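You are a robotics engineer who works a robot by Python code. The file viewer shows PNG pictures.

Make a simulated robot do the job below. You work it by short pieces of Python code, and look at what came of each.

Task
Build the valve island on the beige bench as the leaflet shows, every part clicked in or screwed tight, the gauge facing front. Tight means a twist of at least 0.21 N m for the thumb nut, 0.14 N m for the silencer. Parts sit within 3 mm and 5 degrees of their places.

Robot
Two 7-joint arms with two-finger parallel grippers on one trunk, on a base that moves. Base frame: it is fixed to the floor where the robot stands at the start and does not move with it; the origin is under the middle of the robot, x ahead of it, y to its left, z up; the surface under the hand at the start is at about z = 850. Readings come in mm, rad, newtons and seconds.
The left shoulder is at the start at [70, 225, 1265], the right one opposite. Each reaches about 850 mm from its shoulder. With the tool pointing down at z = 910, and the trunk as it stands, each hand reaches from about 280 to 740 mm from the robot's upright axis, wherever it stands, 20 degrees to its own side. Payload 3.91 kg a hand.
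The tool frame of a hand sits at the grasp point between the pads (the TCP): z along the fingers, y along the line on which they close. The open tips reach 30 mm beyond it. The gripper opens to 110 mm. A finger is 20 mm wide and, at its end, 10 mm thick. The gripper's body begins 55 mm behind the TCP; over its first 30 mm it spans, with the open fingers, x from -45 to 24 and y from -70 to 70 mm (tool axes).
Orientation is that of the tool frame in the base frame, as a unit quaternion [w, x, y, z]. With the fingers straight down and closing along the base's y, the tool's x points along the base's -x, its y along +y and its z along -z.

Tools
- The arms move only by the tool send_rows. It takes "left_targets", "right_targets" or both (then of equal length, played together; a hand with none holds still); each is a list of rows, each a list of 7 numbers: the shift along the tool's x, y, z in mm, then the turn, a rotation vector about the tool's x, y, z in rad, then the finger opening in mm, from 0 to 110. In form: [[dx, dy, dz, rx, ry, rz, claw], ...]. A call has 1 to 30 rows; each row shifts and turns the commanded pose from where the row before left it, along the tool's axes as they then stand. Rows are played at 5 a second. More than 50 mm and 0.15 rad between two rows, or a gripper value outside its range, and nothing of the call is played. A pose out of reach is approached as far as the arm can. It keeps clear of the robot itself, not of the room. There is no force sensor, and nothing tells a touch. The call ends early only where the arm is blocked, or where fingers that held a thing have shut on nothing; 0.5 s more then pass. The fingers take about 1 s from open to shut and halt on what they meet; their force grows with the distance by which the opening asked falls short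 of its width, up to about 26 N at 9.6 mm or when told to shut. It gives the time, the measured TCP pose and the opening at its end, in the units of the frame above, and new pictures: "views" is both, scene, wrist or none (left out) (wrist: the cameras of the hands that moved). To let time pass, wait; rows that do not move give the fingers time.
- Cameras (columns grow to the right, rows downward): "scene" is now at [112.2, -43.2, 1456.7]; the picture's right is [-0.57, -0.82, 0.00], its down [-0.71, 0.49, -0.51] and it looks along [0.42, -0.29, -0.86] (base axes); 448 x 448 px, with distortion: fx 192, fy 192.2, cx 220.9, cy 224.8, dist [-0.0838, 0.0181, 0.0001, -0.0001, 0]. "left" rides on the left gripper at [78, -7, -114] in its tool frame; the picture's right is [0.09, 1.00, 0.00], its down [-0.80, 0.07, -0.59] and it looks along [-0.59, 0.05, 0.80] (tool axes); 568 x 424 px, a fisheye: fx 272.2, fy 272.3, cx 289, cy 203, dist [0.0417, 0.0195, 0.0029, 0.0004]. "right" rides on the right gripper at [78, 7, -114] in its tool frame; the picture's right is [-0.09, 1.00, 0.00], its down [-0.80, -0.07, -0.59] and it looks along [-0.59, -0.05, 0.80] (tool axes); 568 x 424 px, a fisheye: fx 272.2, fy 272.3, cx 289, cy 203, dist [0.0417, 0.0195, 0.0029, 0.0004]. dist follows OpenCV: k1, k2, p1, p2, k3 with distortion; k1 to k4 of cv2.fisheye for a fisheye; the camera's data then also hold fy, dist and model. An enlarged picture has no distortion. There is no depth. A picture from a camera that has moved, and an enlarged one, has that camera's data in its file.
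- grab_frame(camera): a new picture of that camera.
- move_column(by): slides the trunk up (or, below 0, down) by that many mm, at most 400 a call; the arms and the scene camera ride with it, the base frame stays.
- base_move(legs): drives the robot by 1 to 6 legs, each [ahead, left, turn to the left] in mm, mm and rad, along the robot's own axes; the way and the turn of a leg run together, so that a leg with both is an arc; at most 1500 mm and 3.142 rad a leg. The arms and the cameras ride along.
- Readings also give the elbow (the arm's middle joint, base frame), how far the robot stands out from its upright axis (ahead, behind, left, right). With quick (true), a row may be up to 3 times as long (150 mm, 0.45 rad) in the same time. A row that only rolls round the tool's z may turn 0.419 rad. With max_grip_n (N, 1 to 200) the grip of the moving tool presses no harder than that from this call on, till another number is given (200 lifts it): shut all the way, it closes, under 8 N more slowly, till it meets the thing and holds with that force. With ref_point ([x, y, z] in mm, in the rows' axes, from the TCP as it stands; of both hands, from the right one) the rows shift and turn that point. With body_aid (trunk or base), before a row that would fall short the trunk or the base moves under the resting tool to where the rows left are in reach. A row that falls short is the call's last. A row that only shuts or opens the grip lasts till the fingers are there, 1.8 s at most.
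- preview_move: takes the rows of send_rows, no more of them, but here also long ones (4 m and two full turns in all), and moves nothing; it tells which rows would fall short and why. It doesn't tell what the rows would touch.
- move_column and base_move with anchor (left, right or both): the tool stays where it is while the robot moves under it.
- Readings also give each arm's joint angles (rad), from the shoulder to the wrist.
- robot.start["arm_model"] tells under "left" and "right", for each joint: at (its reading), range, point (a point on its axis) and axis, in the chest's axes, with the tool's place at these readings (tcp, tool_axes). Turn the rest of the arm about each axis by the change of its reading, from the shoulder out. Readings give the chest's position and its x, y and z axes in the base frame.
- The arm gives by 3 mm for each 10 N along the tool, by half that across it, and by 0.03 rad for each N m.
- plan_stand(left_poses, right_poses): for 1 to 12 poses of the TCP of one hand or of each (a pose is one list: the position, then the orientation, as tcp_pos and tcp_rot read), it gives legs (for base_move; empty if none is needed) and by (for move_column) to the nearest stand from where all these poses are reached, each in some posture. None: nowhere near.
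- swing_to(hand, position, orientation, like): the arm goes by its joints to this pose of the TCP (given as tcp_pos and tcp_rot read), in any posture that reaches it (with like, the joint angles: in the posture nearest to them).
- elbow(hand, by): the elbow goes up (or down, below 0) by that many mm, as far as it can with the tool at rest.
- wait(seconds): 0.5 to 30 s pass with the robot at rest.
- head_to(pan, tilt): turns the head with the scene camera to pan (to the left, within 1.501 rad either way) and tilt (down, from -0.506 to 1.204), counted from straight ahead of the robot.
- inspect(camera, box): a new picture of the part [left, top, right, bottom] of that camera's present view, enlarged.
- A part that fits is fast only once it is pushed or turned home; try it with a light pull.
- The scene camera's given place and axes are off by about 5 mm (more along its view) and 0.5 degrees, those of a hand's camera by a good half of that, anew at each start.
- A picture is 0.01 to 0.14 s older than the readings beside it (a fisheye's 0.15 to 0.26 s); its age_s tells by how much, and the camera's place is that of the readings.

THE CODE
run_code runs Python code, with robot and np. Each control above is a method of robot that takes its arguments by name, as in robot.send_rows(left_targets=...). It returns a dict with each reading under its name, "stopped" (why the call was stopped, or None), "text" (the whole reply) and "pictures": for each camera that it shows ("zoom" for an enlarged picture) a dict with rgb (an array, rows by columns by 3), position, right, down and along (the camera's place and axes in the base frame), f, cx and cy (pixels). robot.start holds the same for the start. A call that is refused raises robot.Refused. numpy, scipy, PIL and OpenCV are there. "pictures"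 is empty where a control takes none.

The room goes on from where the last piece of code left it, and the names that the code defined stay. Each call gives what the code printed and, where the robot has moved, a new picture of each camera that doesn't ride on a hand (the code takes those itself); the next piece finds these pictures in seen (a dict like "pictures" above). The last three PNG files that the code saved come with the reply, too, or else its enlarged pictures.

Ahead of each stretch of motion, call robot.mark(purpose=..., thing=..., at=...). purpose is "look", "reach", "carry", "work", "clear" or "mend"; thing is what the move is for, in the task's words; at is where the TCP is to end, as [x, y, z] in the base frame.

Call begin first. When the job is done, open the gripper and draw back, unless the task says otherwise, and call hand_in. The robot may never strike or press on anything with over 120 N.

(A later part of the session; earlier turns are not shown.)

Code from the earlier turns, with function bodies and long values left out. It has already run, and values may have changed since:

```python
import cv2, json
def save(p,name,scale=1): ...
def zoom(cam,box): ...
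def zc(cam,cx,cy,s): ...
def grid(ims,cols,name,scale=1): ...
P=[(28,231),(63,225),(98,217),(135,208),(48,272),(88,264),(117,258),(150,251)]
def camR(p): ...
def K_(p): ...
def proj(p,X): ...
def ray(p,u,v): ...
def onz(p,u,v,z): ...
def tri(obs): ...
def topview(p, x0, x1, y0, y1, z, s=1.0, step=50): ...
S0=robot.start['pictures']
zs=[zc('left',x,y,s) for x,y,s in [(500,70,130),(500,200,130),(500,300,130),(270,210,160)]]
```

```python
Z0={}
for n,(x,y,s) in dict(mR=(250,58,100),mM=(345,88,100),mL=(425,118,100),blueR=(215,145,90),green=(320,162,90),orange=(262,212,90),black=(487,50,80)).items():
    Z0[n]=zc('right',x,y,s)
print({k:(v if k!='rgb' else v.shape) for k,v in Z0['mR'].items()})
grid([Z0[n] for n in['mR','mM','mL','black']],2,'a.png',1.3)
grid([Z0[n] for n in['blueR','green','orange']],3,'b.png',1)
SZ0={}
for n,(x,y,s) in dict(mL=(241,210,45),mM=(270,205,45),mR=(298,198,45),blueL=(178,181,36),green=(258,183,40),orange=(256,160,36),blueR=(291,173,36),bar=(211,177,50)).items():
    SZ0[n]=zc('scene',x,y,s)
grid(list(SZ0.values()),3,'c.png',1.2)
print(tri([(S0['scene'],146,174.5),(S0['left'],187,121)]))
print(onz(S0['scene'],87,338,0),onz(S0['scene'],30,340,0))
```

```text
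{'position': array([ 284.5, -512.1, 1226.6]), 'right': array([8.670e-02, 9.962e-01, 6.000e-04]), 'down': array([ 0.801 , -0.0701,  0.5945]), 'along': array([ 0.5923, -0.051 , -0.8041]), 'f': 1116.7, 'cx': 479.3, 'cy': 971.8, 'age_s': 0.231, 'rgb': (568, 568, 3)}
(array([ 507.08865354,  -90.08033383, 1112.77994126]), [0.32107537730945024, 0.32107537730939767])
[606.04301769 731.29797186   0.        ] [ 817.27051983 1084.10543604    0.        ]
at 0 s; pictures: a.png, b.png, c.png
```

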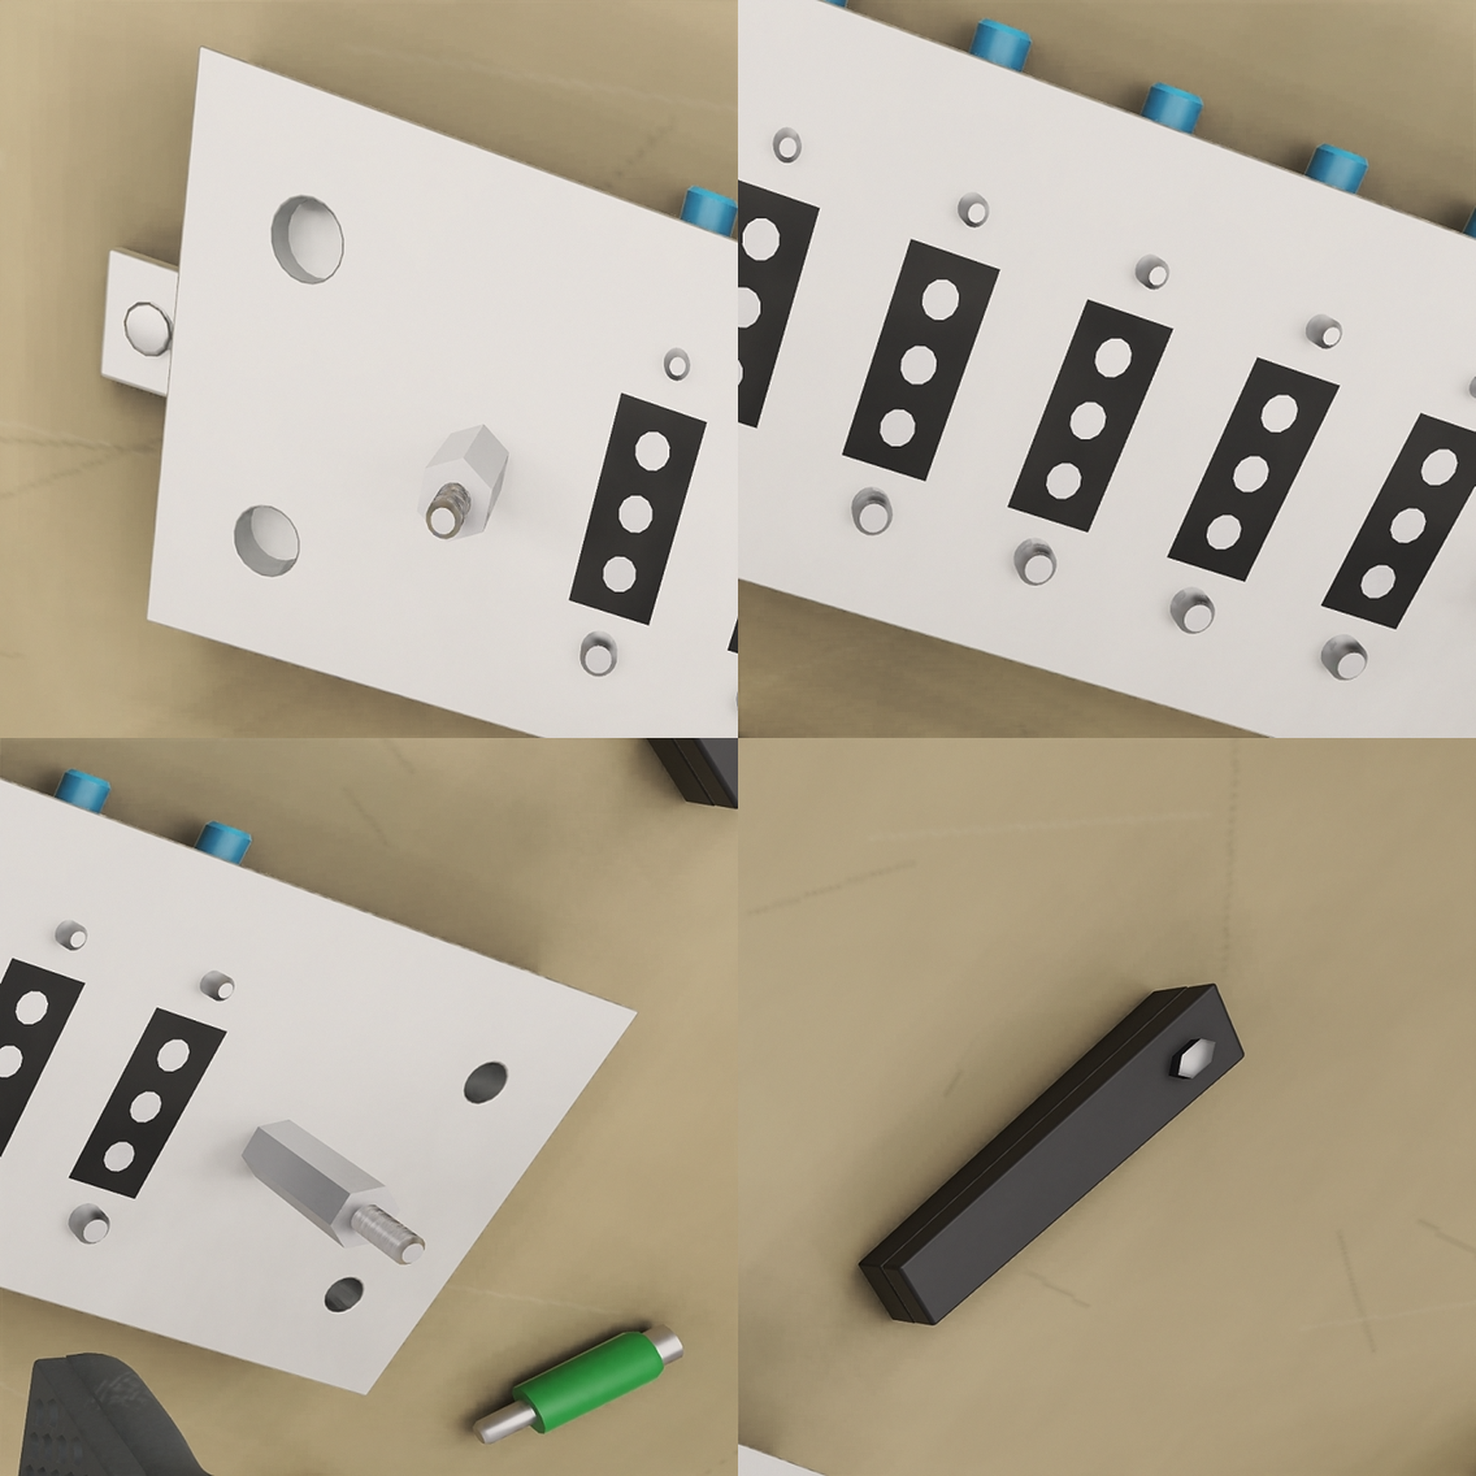

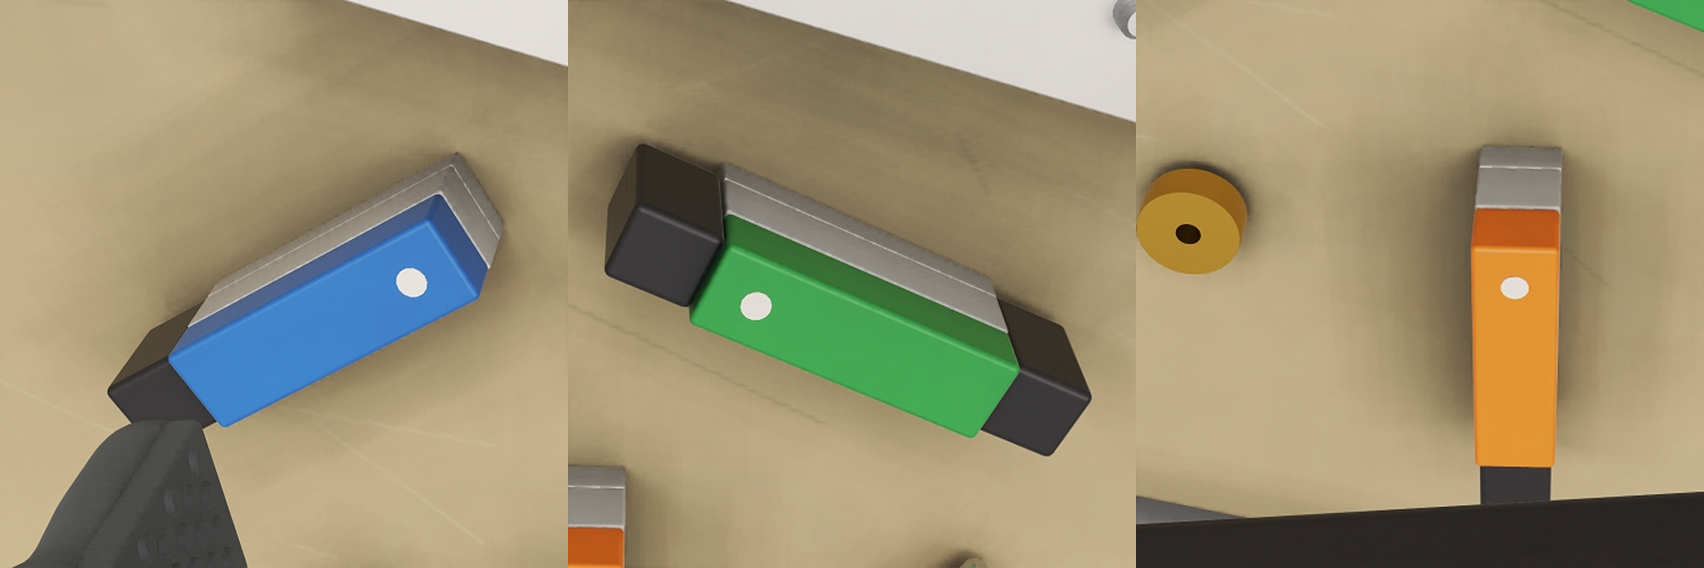

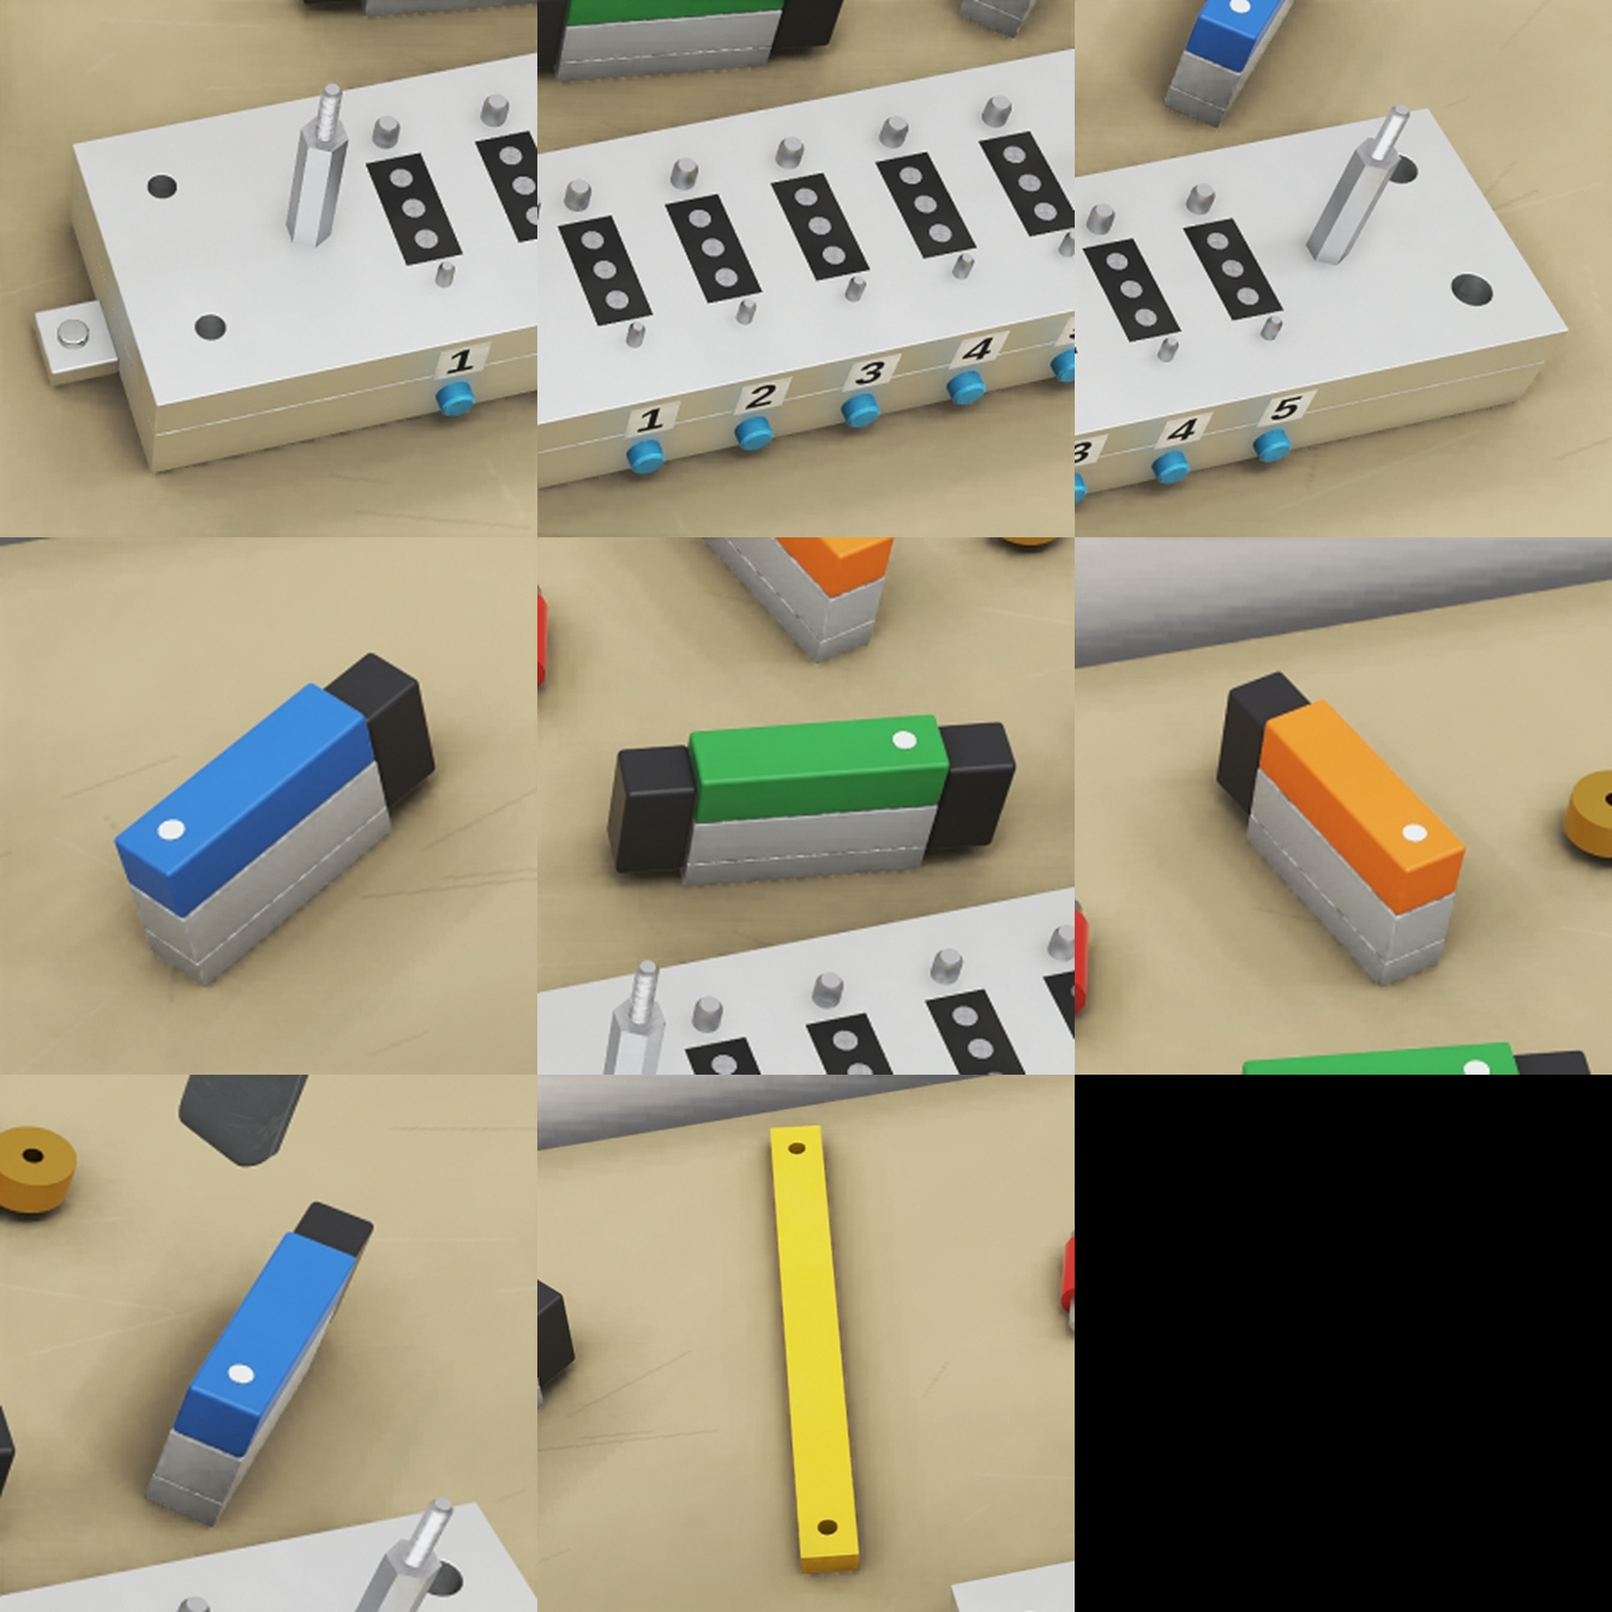

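```python
robot.mark(purpose='look',thing='silencers, gauge and plug',at=[528.3,-25.5,1153.1])
r=robot.head_to(pan=0.6,tilt=0.9); print(r['text']); S1=r['pictures']['scene']
save(S1,'a.png',2.5)
```

```text
time_s: 1.8
left_tcp_pos: [528.3, -25.7, 1152.9]
left_tcp_rot: [-0.002, 0.0, 1.0, 0.001]
left_finger_gap: 109.8
left_joint angles: [2.126, -0.03, -1.939, 1.162, -1.461, 0.654, 2.695]
left_elbow: [330.5, 197.2, 1417.6]
right_tcp_pos: [361.2, -519.8, 1112.9]
right_tcp_rot: [-0.001, 0.0, 1.0, 0.001]
right_finger_gap: 110.1
right_joint angles: [0.058, 2.302, -0.354, 1.845, -1.087, 0.627, 1.847]
right_elbow: [79.3, -455.0, 1461.7]
trunk travel left (down, up): [-760.0, 180.0]
robot x, y, heading: [2.3, 1.8, 0.003]
stands out: [579.0, 265.0, 283.0, 590.0]
chest position: [5.3, -3.5, 1264.4]
chest axes: [[1.0, 0.0, -0.0037], [0.0, 1.0, 0.0023], [0.0037, -0.0023, 1.0]]
head pan, tilt: [0.6, 0.902]
at 2 s; pictures: scene, a.png
```

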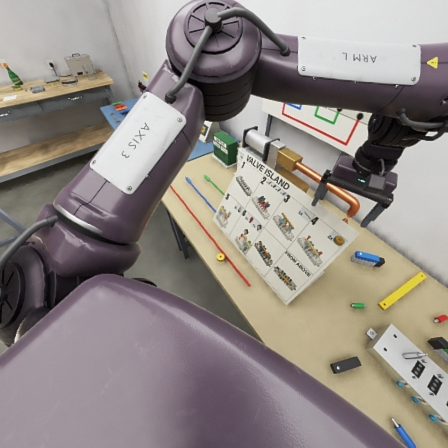

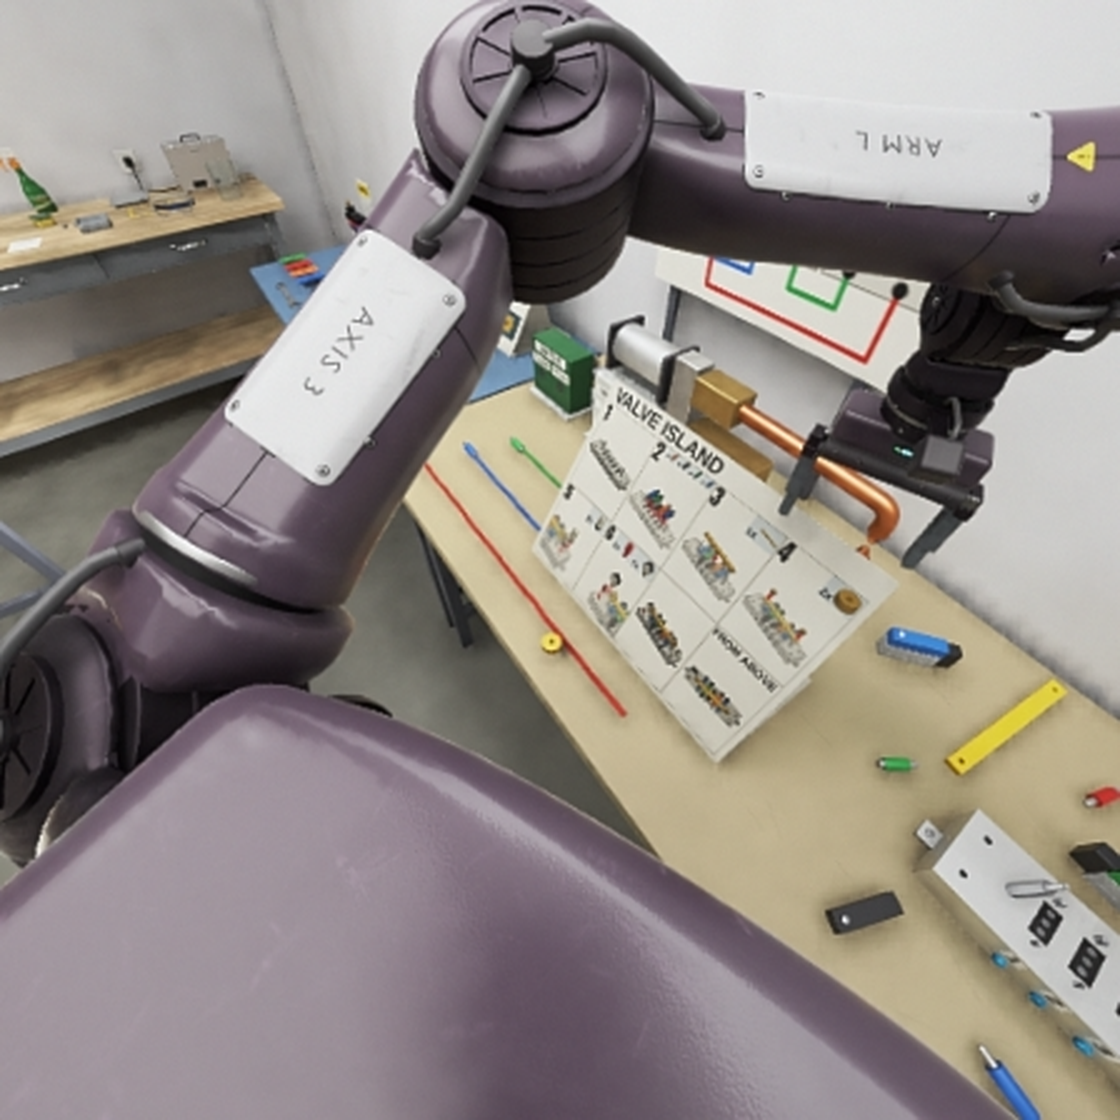

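```python
from scipy.spatial.transform import Rotation as Rot
from scipy.optimize import least_squares
np.set_printoptions(precision=2,suppress=True,linewidth=150)
def gp(u,v,sc,w): return (u/sc)%w,(v/sc)%w
def T(n1,a,n2,b):
    X,e=tri([(Z0[n1],*gp(*a,1.3 if n1 in('mR','mM','mL','black') else 1,568)),(SZ0[n2],*gp(*b,1.2,448))]); return X,round(e[0],2)
pts=dict(
 cFL=T('mL',(636,1012),'mL',(156,404)), cBL=T('mL',(367,1394),'mL',(74,145)),
 cFR=T('mR',(202,46),'mR',(1567,329)), cBR=T('mR',(148,618),'mR',(1427,109)),
 hFL=T('mL',(486,1082),'mL',(210,327)), hBL=T('mL',(344,1294),'mL',(162,186)),
 hFR=T('mR',(307,239),'mR',(1472,290)), hBR=T('mR',(267,541),'mR',(1399,168)),
 sL=T('mL',(413,1252),'mL',(332,89)), sR=T('mR',(443,520),'mR',(1401,111)),
 g1=T('mL',(146,1107),'mM',(604,270)), g5=T('mR',(635,514),'mR',(1232,268)),
 pF3=T('mM',(1157,278),'mM',(858,281)), pB3=T('mM',(1038,569),'mM',(793,143)),
 dB=T('blueR',(411,282),'blueR',(241,1374)), dG=T('green',(756,306),'green',(904,740)), dO=T('orange',(1515,288),'orange',(1414,833)),
 n1=T('orange',(1188,234),'blueR',(32,1155)),
 gA=T('green',(735,245),'green',(948,762)), gB=T('green',(1018,372),'green',(696,783)),gC=T('green',(974,437),'green',(690,734)),gD=T('green',(690,321),'green',(936,716)))
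for k,v in pts.items(): print(k,v)
d=pts['cFL'][0]-pts['cFR'][0]; print(np.linalg.norm(d),np.arctan2(d[1],d[0])-np.pi/2,np.linalg.norm(pts['g1'][0]-pts['g5'][0])/4,np.linalg.norm(pts['sL'][0]-pts['sR'][0]))
grid([zc('scene',120,112,40),zc('scene',215,150,70),zc('left',420,20,110),zc('scene',185,235,70)],2,'a.png')
```

```text
cFL (array([ 378.  , -273.58,  890.77]), 1.67)
cBL (array([ 469.37, -309.48,  891.4 ]), 2.08)
cFR (array([ 256.7 , -584.95,  890.97]), 0.95)
cBR (array([ 348.9 , -621.35,  889.99]), 1.12)
hFL (array([ 390.43, -302.75,  891.08]), 1.84)
hBL (array([ 440.56, -322.44,  891.2 ]), 1.84)
hFR (array([ 285.69, -572.55,  890.4 ]), 1.16)
hBR (array([ 335.75, -591.93,  891.15]), 1.4)
sL (array([ 401.53, -348.79,  957.98]), 1.57)
sR (array([ 325.17, -546.17,  956.69]), 1.1)
g1 (array([ 389.4 , -380.25,  891.25]), 1.72)
g5 (array([ 337.5 , -514.45,  890.94]), 1.28)
pF3 (array([ 337.71, -437.3 ,  898.15]), 1.62)
pB3 (array([ 389.47, -457.74,  898.78]), 1.45)
dB (array([ 417.86, -597.62,  897.26]), 1.39)
dG (array([ 460.65, -504.46,  897.37]), 1.55)
dO (array([ 542.88, -553.77,  897.2 ]), 1.58)
n1 (array([ 540.65, -642.89,  867.33]), 1.41)
gA (array([ 445.26, -508.31,  898.24]), 1.07)
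gB (array([ 484.97, -444.08,  894.49]), 1.48)
gC (array([ 500.63, -454.16,  896.34]), 1.8)
gD (array([ 463.15, -519.62,  896.84]), 1.82)
334.1613369605601 -0.3714602872885411 35.97181607457771 211.63839283714256
Traceback (most recent call last):
  File "code7", line 21, in <module>
    grid([zc('scene',120,112,40),zc('scene',215,150,70),zc('left',420,20,110),zc('scene',185,235,70)],2,'a.png')
                                                        ~~^^^^^^^^^^^^^^^^^^^
  File "code2", line 5, in zc
    return zoom(cam,[cx-s/2,cy-s/2,cx+s/2,cy+s/2])
  File "code2", line 3, in zoom
    return robot.inspect(camera=cam,box=[float(b) for b in box])['pictures']['zoom']
           ~~~~~~~~~~~~~^^^^^^^^^^^^^^^^^^^^^^^^^^^^^^^^^^^^^^^^
Refused: -35.0 is not a number from 0 to 424
at 2 s; pictures: 039_zoom.png, 040_zoom.png
```

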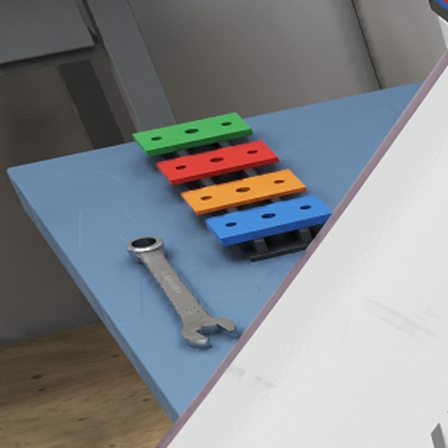

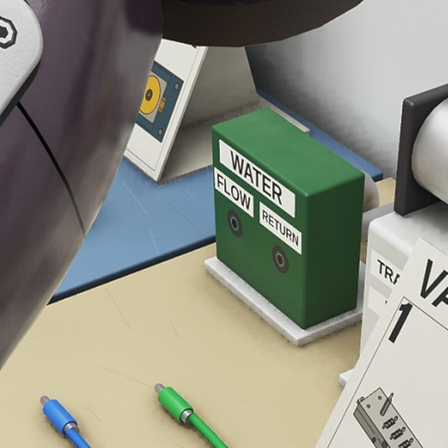

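```python
def zc(cam,cx,cy,s):
    W,H=(448,448) if cam=='scene' else (568,424)
    cx=min(max(cx,s/2),W-s/2); cy=min(max(cy,s/2),H-s/2)
    return zoom(cam,[cx-s/2,cy-s/2,cx+s/2,cy+s/2])
AM=robot.start['arm_model']
def rv(v): return Rot.from_rotvec(v).as_matrix()
def fk(h,q):
    m=AM[h]; R=np.eye(3); t=np.zeros(3); P=[]
    for i in range(7):
        p=np.array(m['point'][i]); a=np.array(m['axis'][i]); a=a/np.linalg.norm(a)
        P.append(R@p+t)
        Ri=rv(a*(q[i]-m['at'][i])); t=R@(p-Ri@p)+t; R=R@Ri
    return R@np.array(m['tcp'])+t, R@np.array(m['tool_axes']).T, P
def Rz(a): return rv([0,0,a])
RD=np.diag([-1.,1,-1])
def Rdown(yaw): return Rz(yaw)@RD
for h in['left','right']:
    p,R,P=fk(h,np.zeros(7)); print(h,p,R,np.array(P))
def ik(h,pos,R,q0,w=0.0,qref=None):
    lo,hi=np.array(AM[h]['range']).T
    def f(q):
        p,Rr,_=fk(h,q); return np.r_[p-pos,200*Rot.from_matrix(R.T@Rr).as_rotvec(),w*(q-(q0 if qref is None else qref))]
    s=least_squares(f,np.clip(q0,lo+1e-3,hi-1e-3),bounds=(lo,hi),max_nfev=60)
    return s.x,np.linalg.norm(s.fun[:6])
def quat(R):
    x,y,z,w=Rot.from_matrix(R).as_quat(); return [float(w),float(x),float(y),float(z)]
def q2R(q): return Rot.from_quat([q[1],q[2],q[3],q[0]]).as_matrix()
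TH=-0.371
poses=[[*map(float,p),*quat(Rdown(y))] for p,y in [((363,-447,945),TH),((540,-643,885),TH),((565,-555,910),-0.1),((640,-358,885),-0.55),((310,-230,885),-0.7),((660,-205,910),-1.2)]]
print(robot.plan_stand(right_poses=poses)['text'])
grid([zc('left',420,20,110),zc('scene',185,235,70)],2,'a.png')
```

```text
left [  68.49  226.09 -849.94] [[-1.  0.  0.]
 [ 0.  1. -0.]
 [-0. -0. -1.]] [[  65.4   157.9     0.1 ]
 [  65.37  227.9    -0.04]
 [  65.71  227.69  -90.05]
 [  86.49  227.19 -299.94]
 [  67.6   226.6  -584.95]
 [  67.82  226.48 -659.94]
 [  68.    226.36 -714.94]]
right [  68.53 -224.19 -849.14] [[-1.  0.  0.]
 [ 0.  1. -0.]
 [-0. -0. -1.]] [[  65.4  -152.1     0.8 ]
 [  65.4  -222.1     0.9 ]
 [  65.68 -222.31  -89.1 ]
 [  86.44 -222.87 -299.09]
 [  67.46 -223.51 -584.14]
 [  67.82 -223.72 -659.14]
 [  68.01 -223.84 -714.14]]
legs: [[75.0, -75.0, 0.0]]
by: 0.0
at 2 s; pictures: scene, a.png
```

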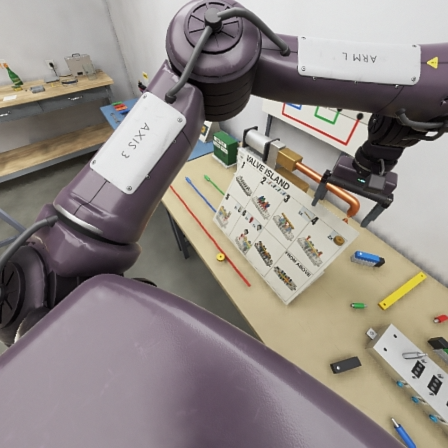

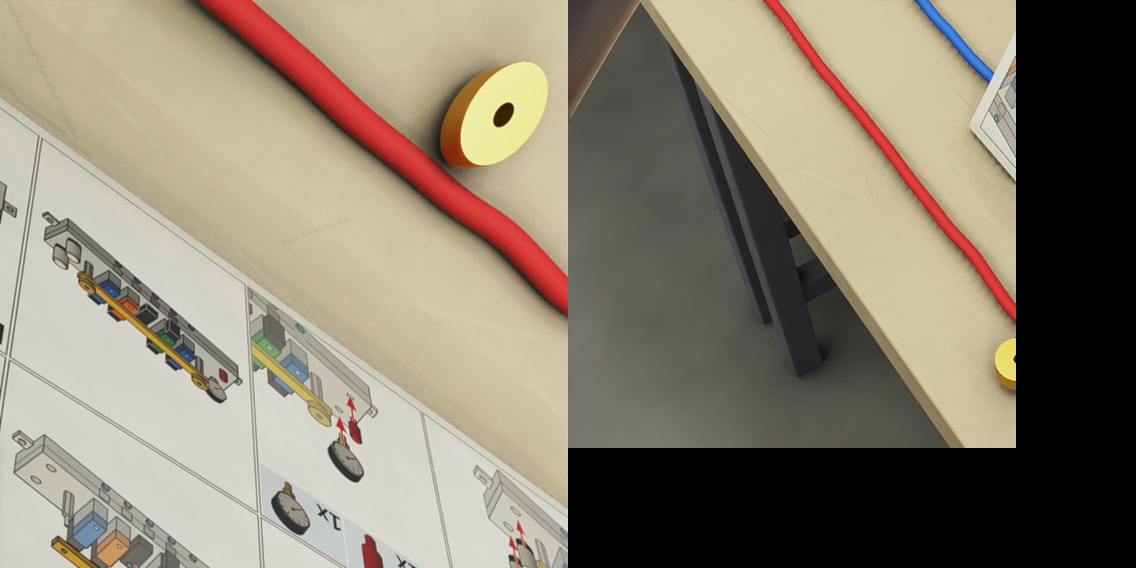

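```python
a=zoom('right',[100,0,300,120]); b=zoom('right',[330,0,530,120]); c=zoom('left',[60,0,260,120]); d=zoom('left',[330,0,530,120])
for p in (a,b,c,d): print(p['f'],p['cx'],p['cy'],p['rgb'].shape)
grid([a,b,c,d],2,'a.png',1.2)
print(S1['position'])
```

```text
552.5 541.2 661.0 (568, 568, 3)
454.0 -71.0 624.4 (568, 568, 3)
478.8 620.4 634.0 (568, 568, 3)
454.0 -71.0 624.4 (568, 568, 3)
[ 119.5   40.6 1466.5]
at 2 s; pictures: a.png
```

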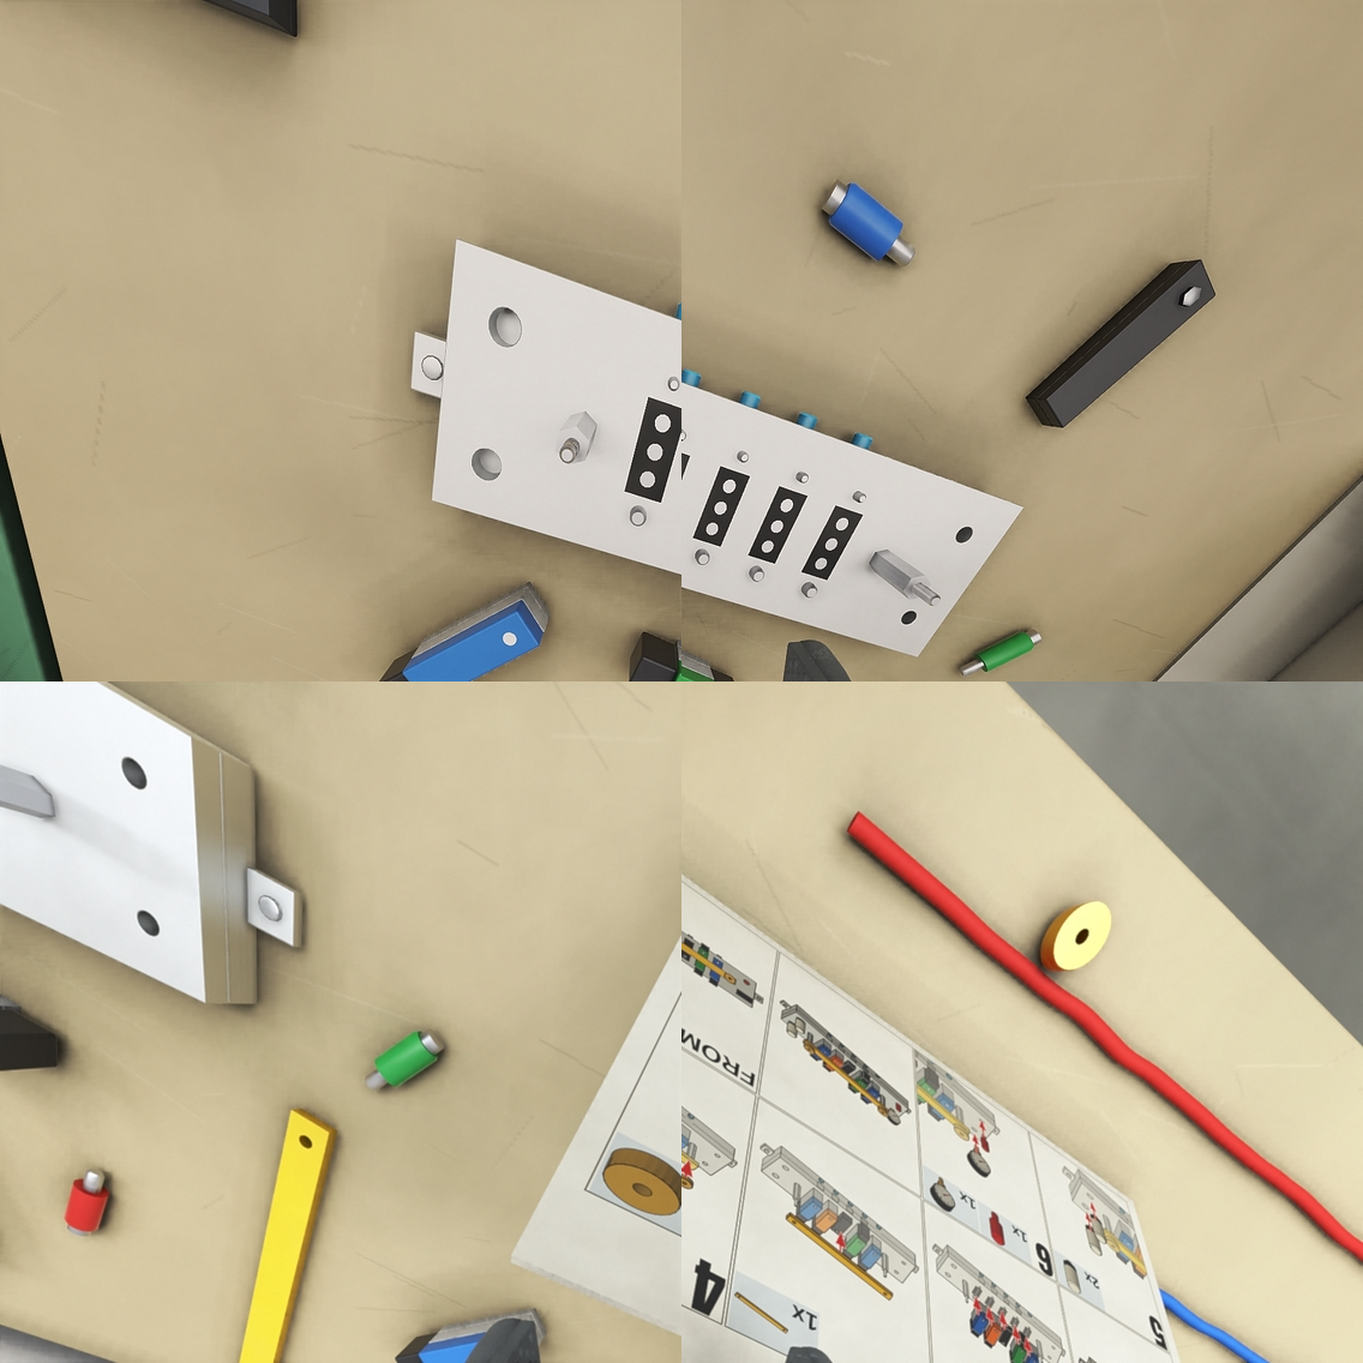

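```python
print(onz(a,247,30,853))
a=zoom('right',[60,0,440,40]); b=zoom('right',[200,0,520,40]); c=zoom('left',[150,0,520,40])
for p in (a,b,c): print(p['f'],p['cx'],p['cy'],p['rgb'].shape)
grid([a,b,c],2,'a.png',1.2)
```

```text
[ 191.28 -638.2   853.  ]
279.8 362.4 538.5 (568, 568, 3)
330.7 133.1 587.5 (568, 568, 3)
287.0 190.5 546.2 (568, 568, 3)
at 2 s; pictures: a.png
```

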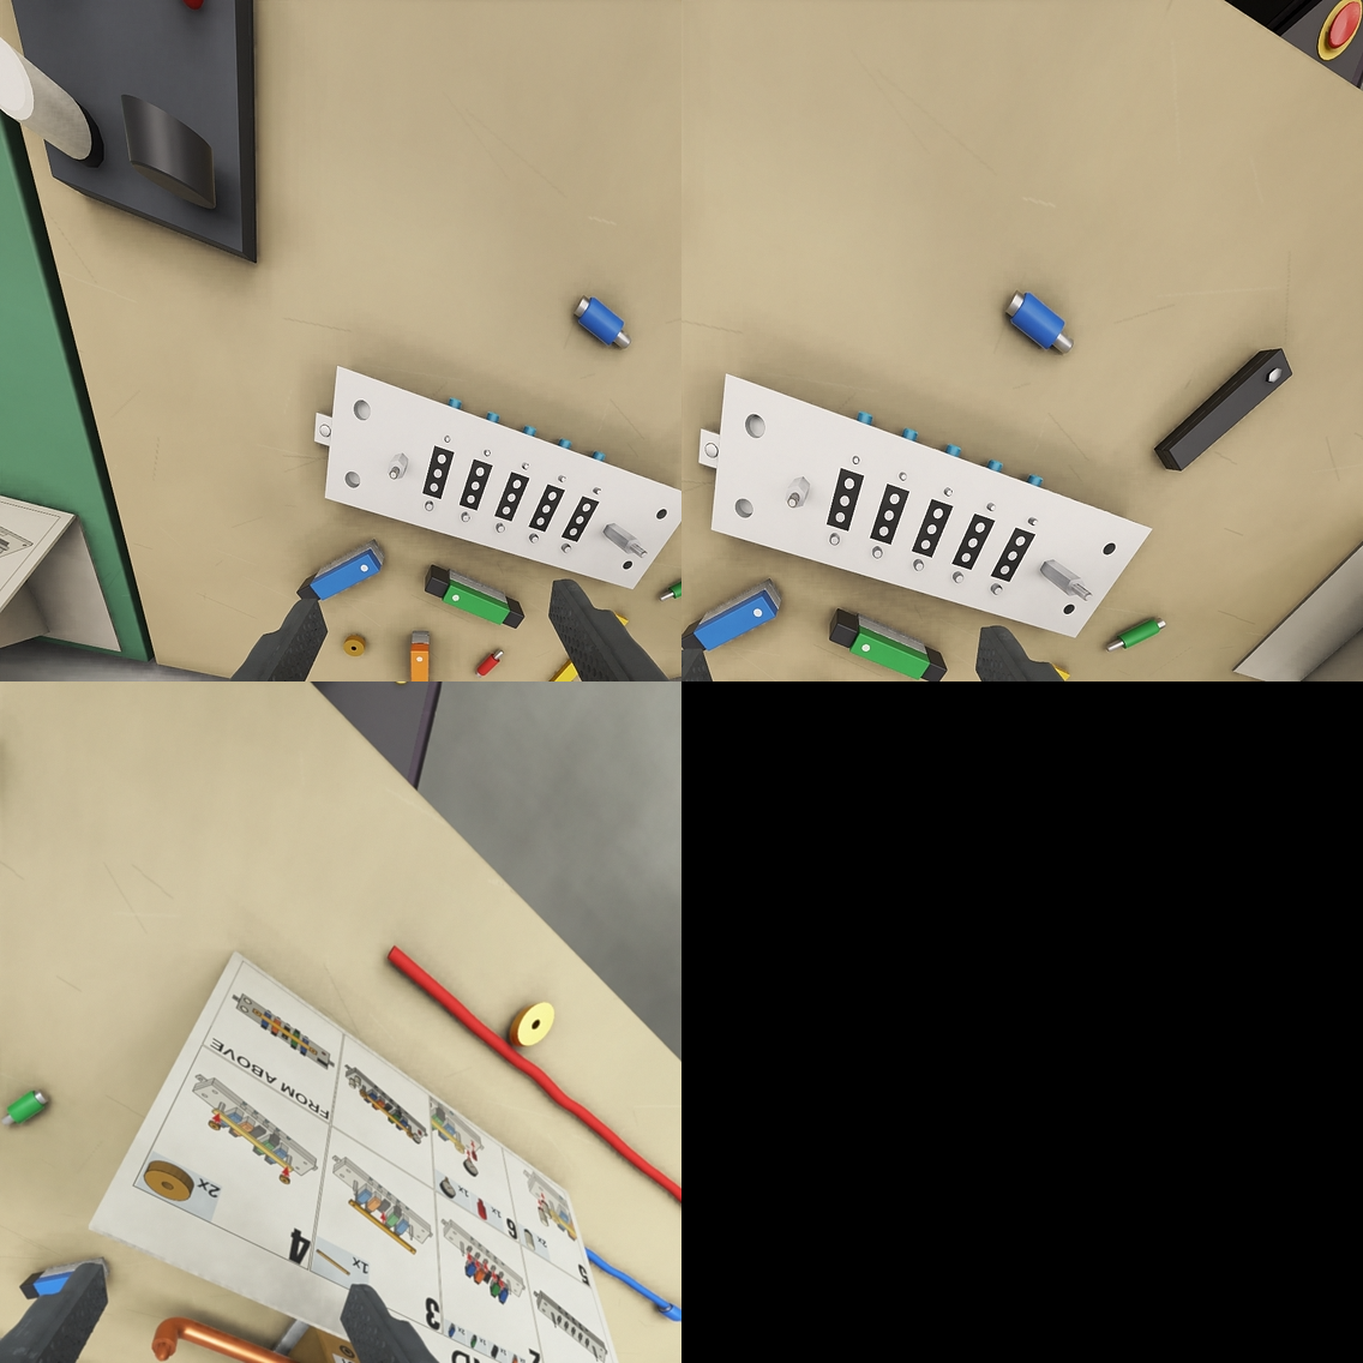

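```python
l=zc('left',500,70,130)
X,e=tri([(l,103/1.4,60/1.4),(b,(1343-681.6)/1.2,27/1.2)]); print(X,e)
print('column corner',onz(l,20/1.4,93/1.4,X[2]-10),onz(l,0,60/1.4,X[2]-10),'base corner',onz(l,145/1.4,105/1.4,X[2]-10),onz(l,117/1.4,235/1.4,X[2]-10))
e1=onz(l,0,122/1.4,853); e2=onz(l,655/1.4,790/1.4,853); e3=onz(b,(1225-681.6)/1.2,0,853); print(e1,e2,e3)
d=(e2-e3)[:2]; d/=np.linalg.norm(d); n=np.array([d[1],-d[0]]); print(np.arctan2(n[1],n[0]),e1[:2]@n,e3[:2]@n)
h=zoom('right',[30,0,250,60]); save(h,'a.png',1.5)
print(onz(a,256/1.2,262/1.2,853),onz(a,57/1.2,192/1.2,853))
```

```text
[-63.83 174.86 291.43] [4.278098264143034, 4.278098264143168]
column corner [-46.04  88.21 281.43] [-63.22  59.58 281.43] base corner [-52.1  239.42 281.43] [ 36.9  243.   281.43]
[250.16   9.71 853.  ] [534.25 747.06 853.  ] [ 133.94 -303.46  853.  ]
-0.364075732655136 230.30721167483125 233.2148328704418
[ 190.92 -638.11  853.  ] [ 147.44 -762.    853.  ]
at 2 s; pictures: a.png
```

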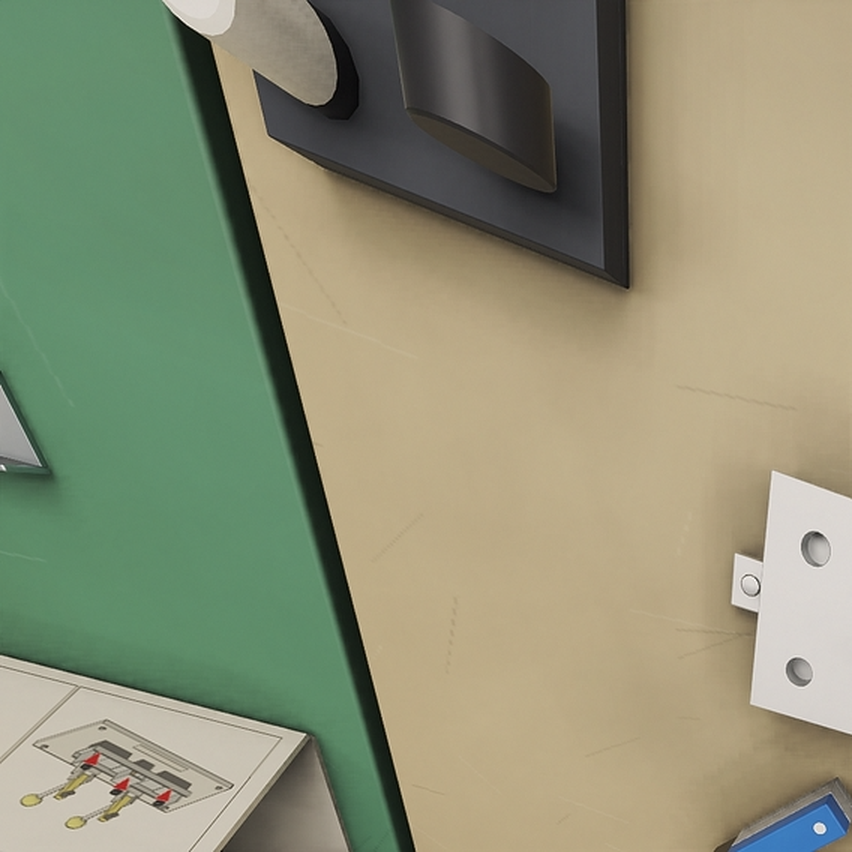

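```python
TH=-0.369
def toB(p): p=np.array(p,float); return Rz(-TH)@p
def frB(p): return Rz(TH)@np.array(p,float)
# further parts
bl_dot=onz(SZ0['blueL'],*gp(171,829,1.2,448),897); bl_b=onz(SZ0['blueL'],*gp(337,700,1.2,448),897)
bar1=onz(SZ0['bar'],*gp(827,1527,1.2,448),863); bar2=onz(SZ0['bar'],*gp(797,1148,1.2,448),863)
n2,e=tri([(S0['scene'],94,305),(l,261/1.4,526/1.4)])
print(bl_dot,bl_b,bar1,bar2,np.linalg.norm(bar1-bar2),n2,e)
tg=dict(blueL=(*(bl_dot+(bl_b-bl_dot)*0.42)[:2],910),bar=(*((bar1+bar2)/2)[:2],884),orange=(570,-556,910),nut1=(540,-643,884),st1=(389,-380,950),black=(310,-230,886),hold=(90,-700,920))
for A0,L0,dz in [(75,-50,0),(75,-80,0),(90,-70,0),(75,-60,-50),(60,-50,-80)]:
    sh=np.array([A0+68,L0-225,1265+dz]); print(A0,L0,dz,{k:int(np.linalg.norm(toB(v)+[0,0,190]-sh)) for k,v in tg.items()})
print({k:toB(v) for k,v in tg.items()},toB(n2))
print(toB(tri([(S0['scene'],146,174.5),(S1,897/2.5,579/2.5),(S0['left'],187,121)])[0]), toB(onz(S1,718/2.5,762/2.5,853)))
print('gun',toB(tri([(S1,862/2.5,548/2.5),(S0['left'],356/1.5,328/1.5)])[0]),toB(tri([(S1,885/2.5,512/2.5),(S0['left'],372/1.5,293/1.5)])[0]))
```

```text
[ 653.82 -183.82  897.  ] [ 670.24 -243.72  897.  ] [ 534.8  -300.15  863.  ] [ 715.79 -405.75  863.  ] 209.5417413613523 [386.22 224.31 870.13] [0.7073794891989219, 0.7073794891988076]
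75 -50 0 {'blueL': 655, 'bar': 622, 'orange': 613, 'nut1': 636, 'st1': 383, 'black': 343, 'hold': 425}
75 -80 0 {'blueL': 670, 'bar': 631, 'orange': 611, 'nut1': 630, 'st1': 388, 'black': 359, 'hold': 401}
90 -70 0 {'blueL': 653, 'bar': 615, 'orange': 597, 'nut1': 618, 'st1': 372, 'black': 344, 'hold': 402}
75 -60 -50 {'blueL': 649, 'bar': 612, 'orange': 600, 'nut1': 620, 'st1': 371, 'black': 324, 'hold': 401}
60 -50 -80 {'blueL': 652, 'bar': 617, 'orange': 611, 'nut1': 631, 'st1': 379, 'black': 318, 'hold': 410}
{'blueL': array([691.62,  43.4 , 910.  ]), 'bar': array([ 710.51, -103.66,  884.  ]), 'orange': array([ 732.17, -312.99,  910.  ]), 'nut1': array([ 735.57, -404.95,  884.  ]), 'st1': array([ 499.88, -214.12,  950.  ]), 'black': array([ 372.09, -102.71,  886.  ]), 'hold': array([ 336.42, -620.42,  920.  ])} [279.32 348.51 870.13]
[ 503.45  102.19 1116.83] [358.82 102.05 853.  ]
gun [686.9  177.31 968.88] [ 494.69  147.41 1177.12]
at 2 s; pictures: none, as the robot has not moved
```

```python
ST=dict(r)
CMD={h:(np.array(robot.start[h+'_tcp_pos'],float),Rdown(0)) for h in('left','right')}
GRIP={'left':110.,'right':110.}
def yaw_of(R): return float(np.arctan2(-R[1,0],-R[0,0]))
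def rows_from(p0,R0,poses):
    rows=[]
    for p,R,g in poses:
        rows.append([*map(float,R0.T@(p-p0)),*map(float,Rot.from_matrix(R0.T@R).as_rotvec()),float(np.clip(g,0,110))]); p0,R0=p,R
    return rows
def plan(h,wps,v=42,w=0.14,rad=30,start=None,g0=None,acc=18):
    # wps: (pos, R or None, grip or None[, extra full turns about z]); corners are rounded
    p0,R0=start or CMD[h]; g=GRIP[h] if g0 is None else g0
    def split(R):
        y=yaw_of(R); return y,Rot.from_matrix(R@Rdown(y).T).as_rotvec()
    y,t=split(R0); k=v/w
    Q=[np.r_[p0,y*k,t*k,g]]; Rp=R0
    for wp in wps:
        p,R,gg=wp[:3]; R=Rp if R is None else R; g=g if gg is None else gg
        y2,t=split(R); y=y+(y2-y+np.pi)%(2*np.pi)-np.pi+(2*np.pi*wp[3] if len(wp)>3 else 0)
        Q.append(np.r_[np.array(p,float),y*k,t*k,g]); Rp=R
    L=lambda d:max(np.linalg.norm(d[:3]),np.linalg.norm(d[3:7]),1e-6)
    D=[Q[0]]
    for i in range(1,len(Q)-1):
        a,b,c=Q[i-1],Q[i],Q[i+1]; r1=min(rad/L(a-b),0.5); r2=min(rad/L(c-b),0.5)
        A=b+(a-b)*r1; C=b+(c-b)*r2
        for s in np.linspace(0,1,9): D.append((1-s)**2*A+2*s*(1-s)*b+s*s*C)
    D.append(Q[-1]); D=np.array(D); S=np.r_[0,np.cumsum([L(d) for d in np.diff(D,axis=0)])]
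    n=1
    while True:
        st=np.array([min(v,acc*(i+0.7),acc*(n-i-0.3)) for i in range(n)])
        if st.sum()>=S[-1]: break
        n+=1
    ss=np.cumsum(st)/st.sum()*S[-1]; out=[]
    for s in ss:
        q=np.array([np.interp(s,S,D[:,j]) for j in range(8)]); out.append((q[:3],rv(q[4:7]/k)@Rdown(q[3]/k),q[7]))
    return out
def prev(h,poses):
    if len(poses)>30: poses=[poses[i] for i in np.linspace(0,len(poses)-1,30).round().astype(int)]
    return robot.preview_move(**{h+'_targets':rows_from(*CMD[h],poses)})['text']
LOG=[]
def play(h,poses,quiet=False,**kw):
    global ST
    for i in range(0,len(poses),30):
        ch=poses[i:i+30]
        ST=robot.send_rows(**{h+'_targets':rows_from(*CMD[h],ch)},**kw)
        CMD[h]=(ch[-1][0].copy(),ch[-1][1].copy()); GRIP[h]=float(ch[-1][2])
        p=np.array(ST[h+'_tcp_pos']); R=q2R(ST[h+'_tcp_rot']); LOG.append((h,CMD[h],p,R))
        if not quiet or ST['stopped']: print('t',ST['time_s'],'n',len(ch),'pos',p,'err',p-CMD[h][0],'rot err mrad',1000*Rot.from_matrix(R@CMD[h][1].T).as_rotvec(),'gap',ST[h+'_finger_gap'],'q',ST[h+'_joint angles'],'chest z',ST['chest position'][2])
        if ST['stopped']: print('STOPPED',ST['text']); raise RuntimeError('stopped')
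    return ST
def go(h,wps,v=42,w=0.14,rad=30,acc=18,**kw): return play(h,plan(h,wps,v,w,rad,acc=acc),**kw)
P_=lambda p,y,g=60:(np.array(p,float),Rdown(y),g)
print(prev('left',[P_((400,150,1160),0),P_((240,370,1050),0),P_((184,393,950),0),P_((184,393,884),0),P_((200,390,940),0),P_((300,280,1080),0),P_((330,140,1090),0),P_((402,-135,1010),0),P_((402,-135,965),0)]))
```

```text
left hand would fall short: row 2, 3, 4, 5, 6, 7, 8, 9 (row 2: joint 3, 4, 5 at its end (1 is at the shoulder); short by 122.0 mm and 0.0 rad; another posture of the arm reaches the last pose; with body_aid the robot looks for a place from which the rows are in reach)
at 2 s; pictures: scene
```

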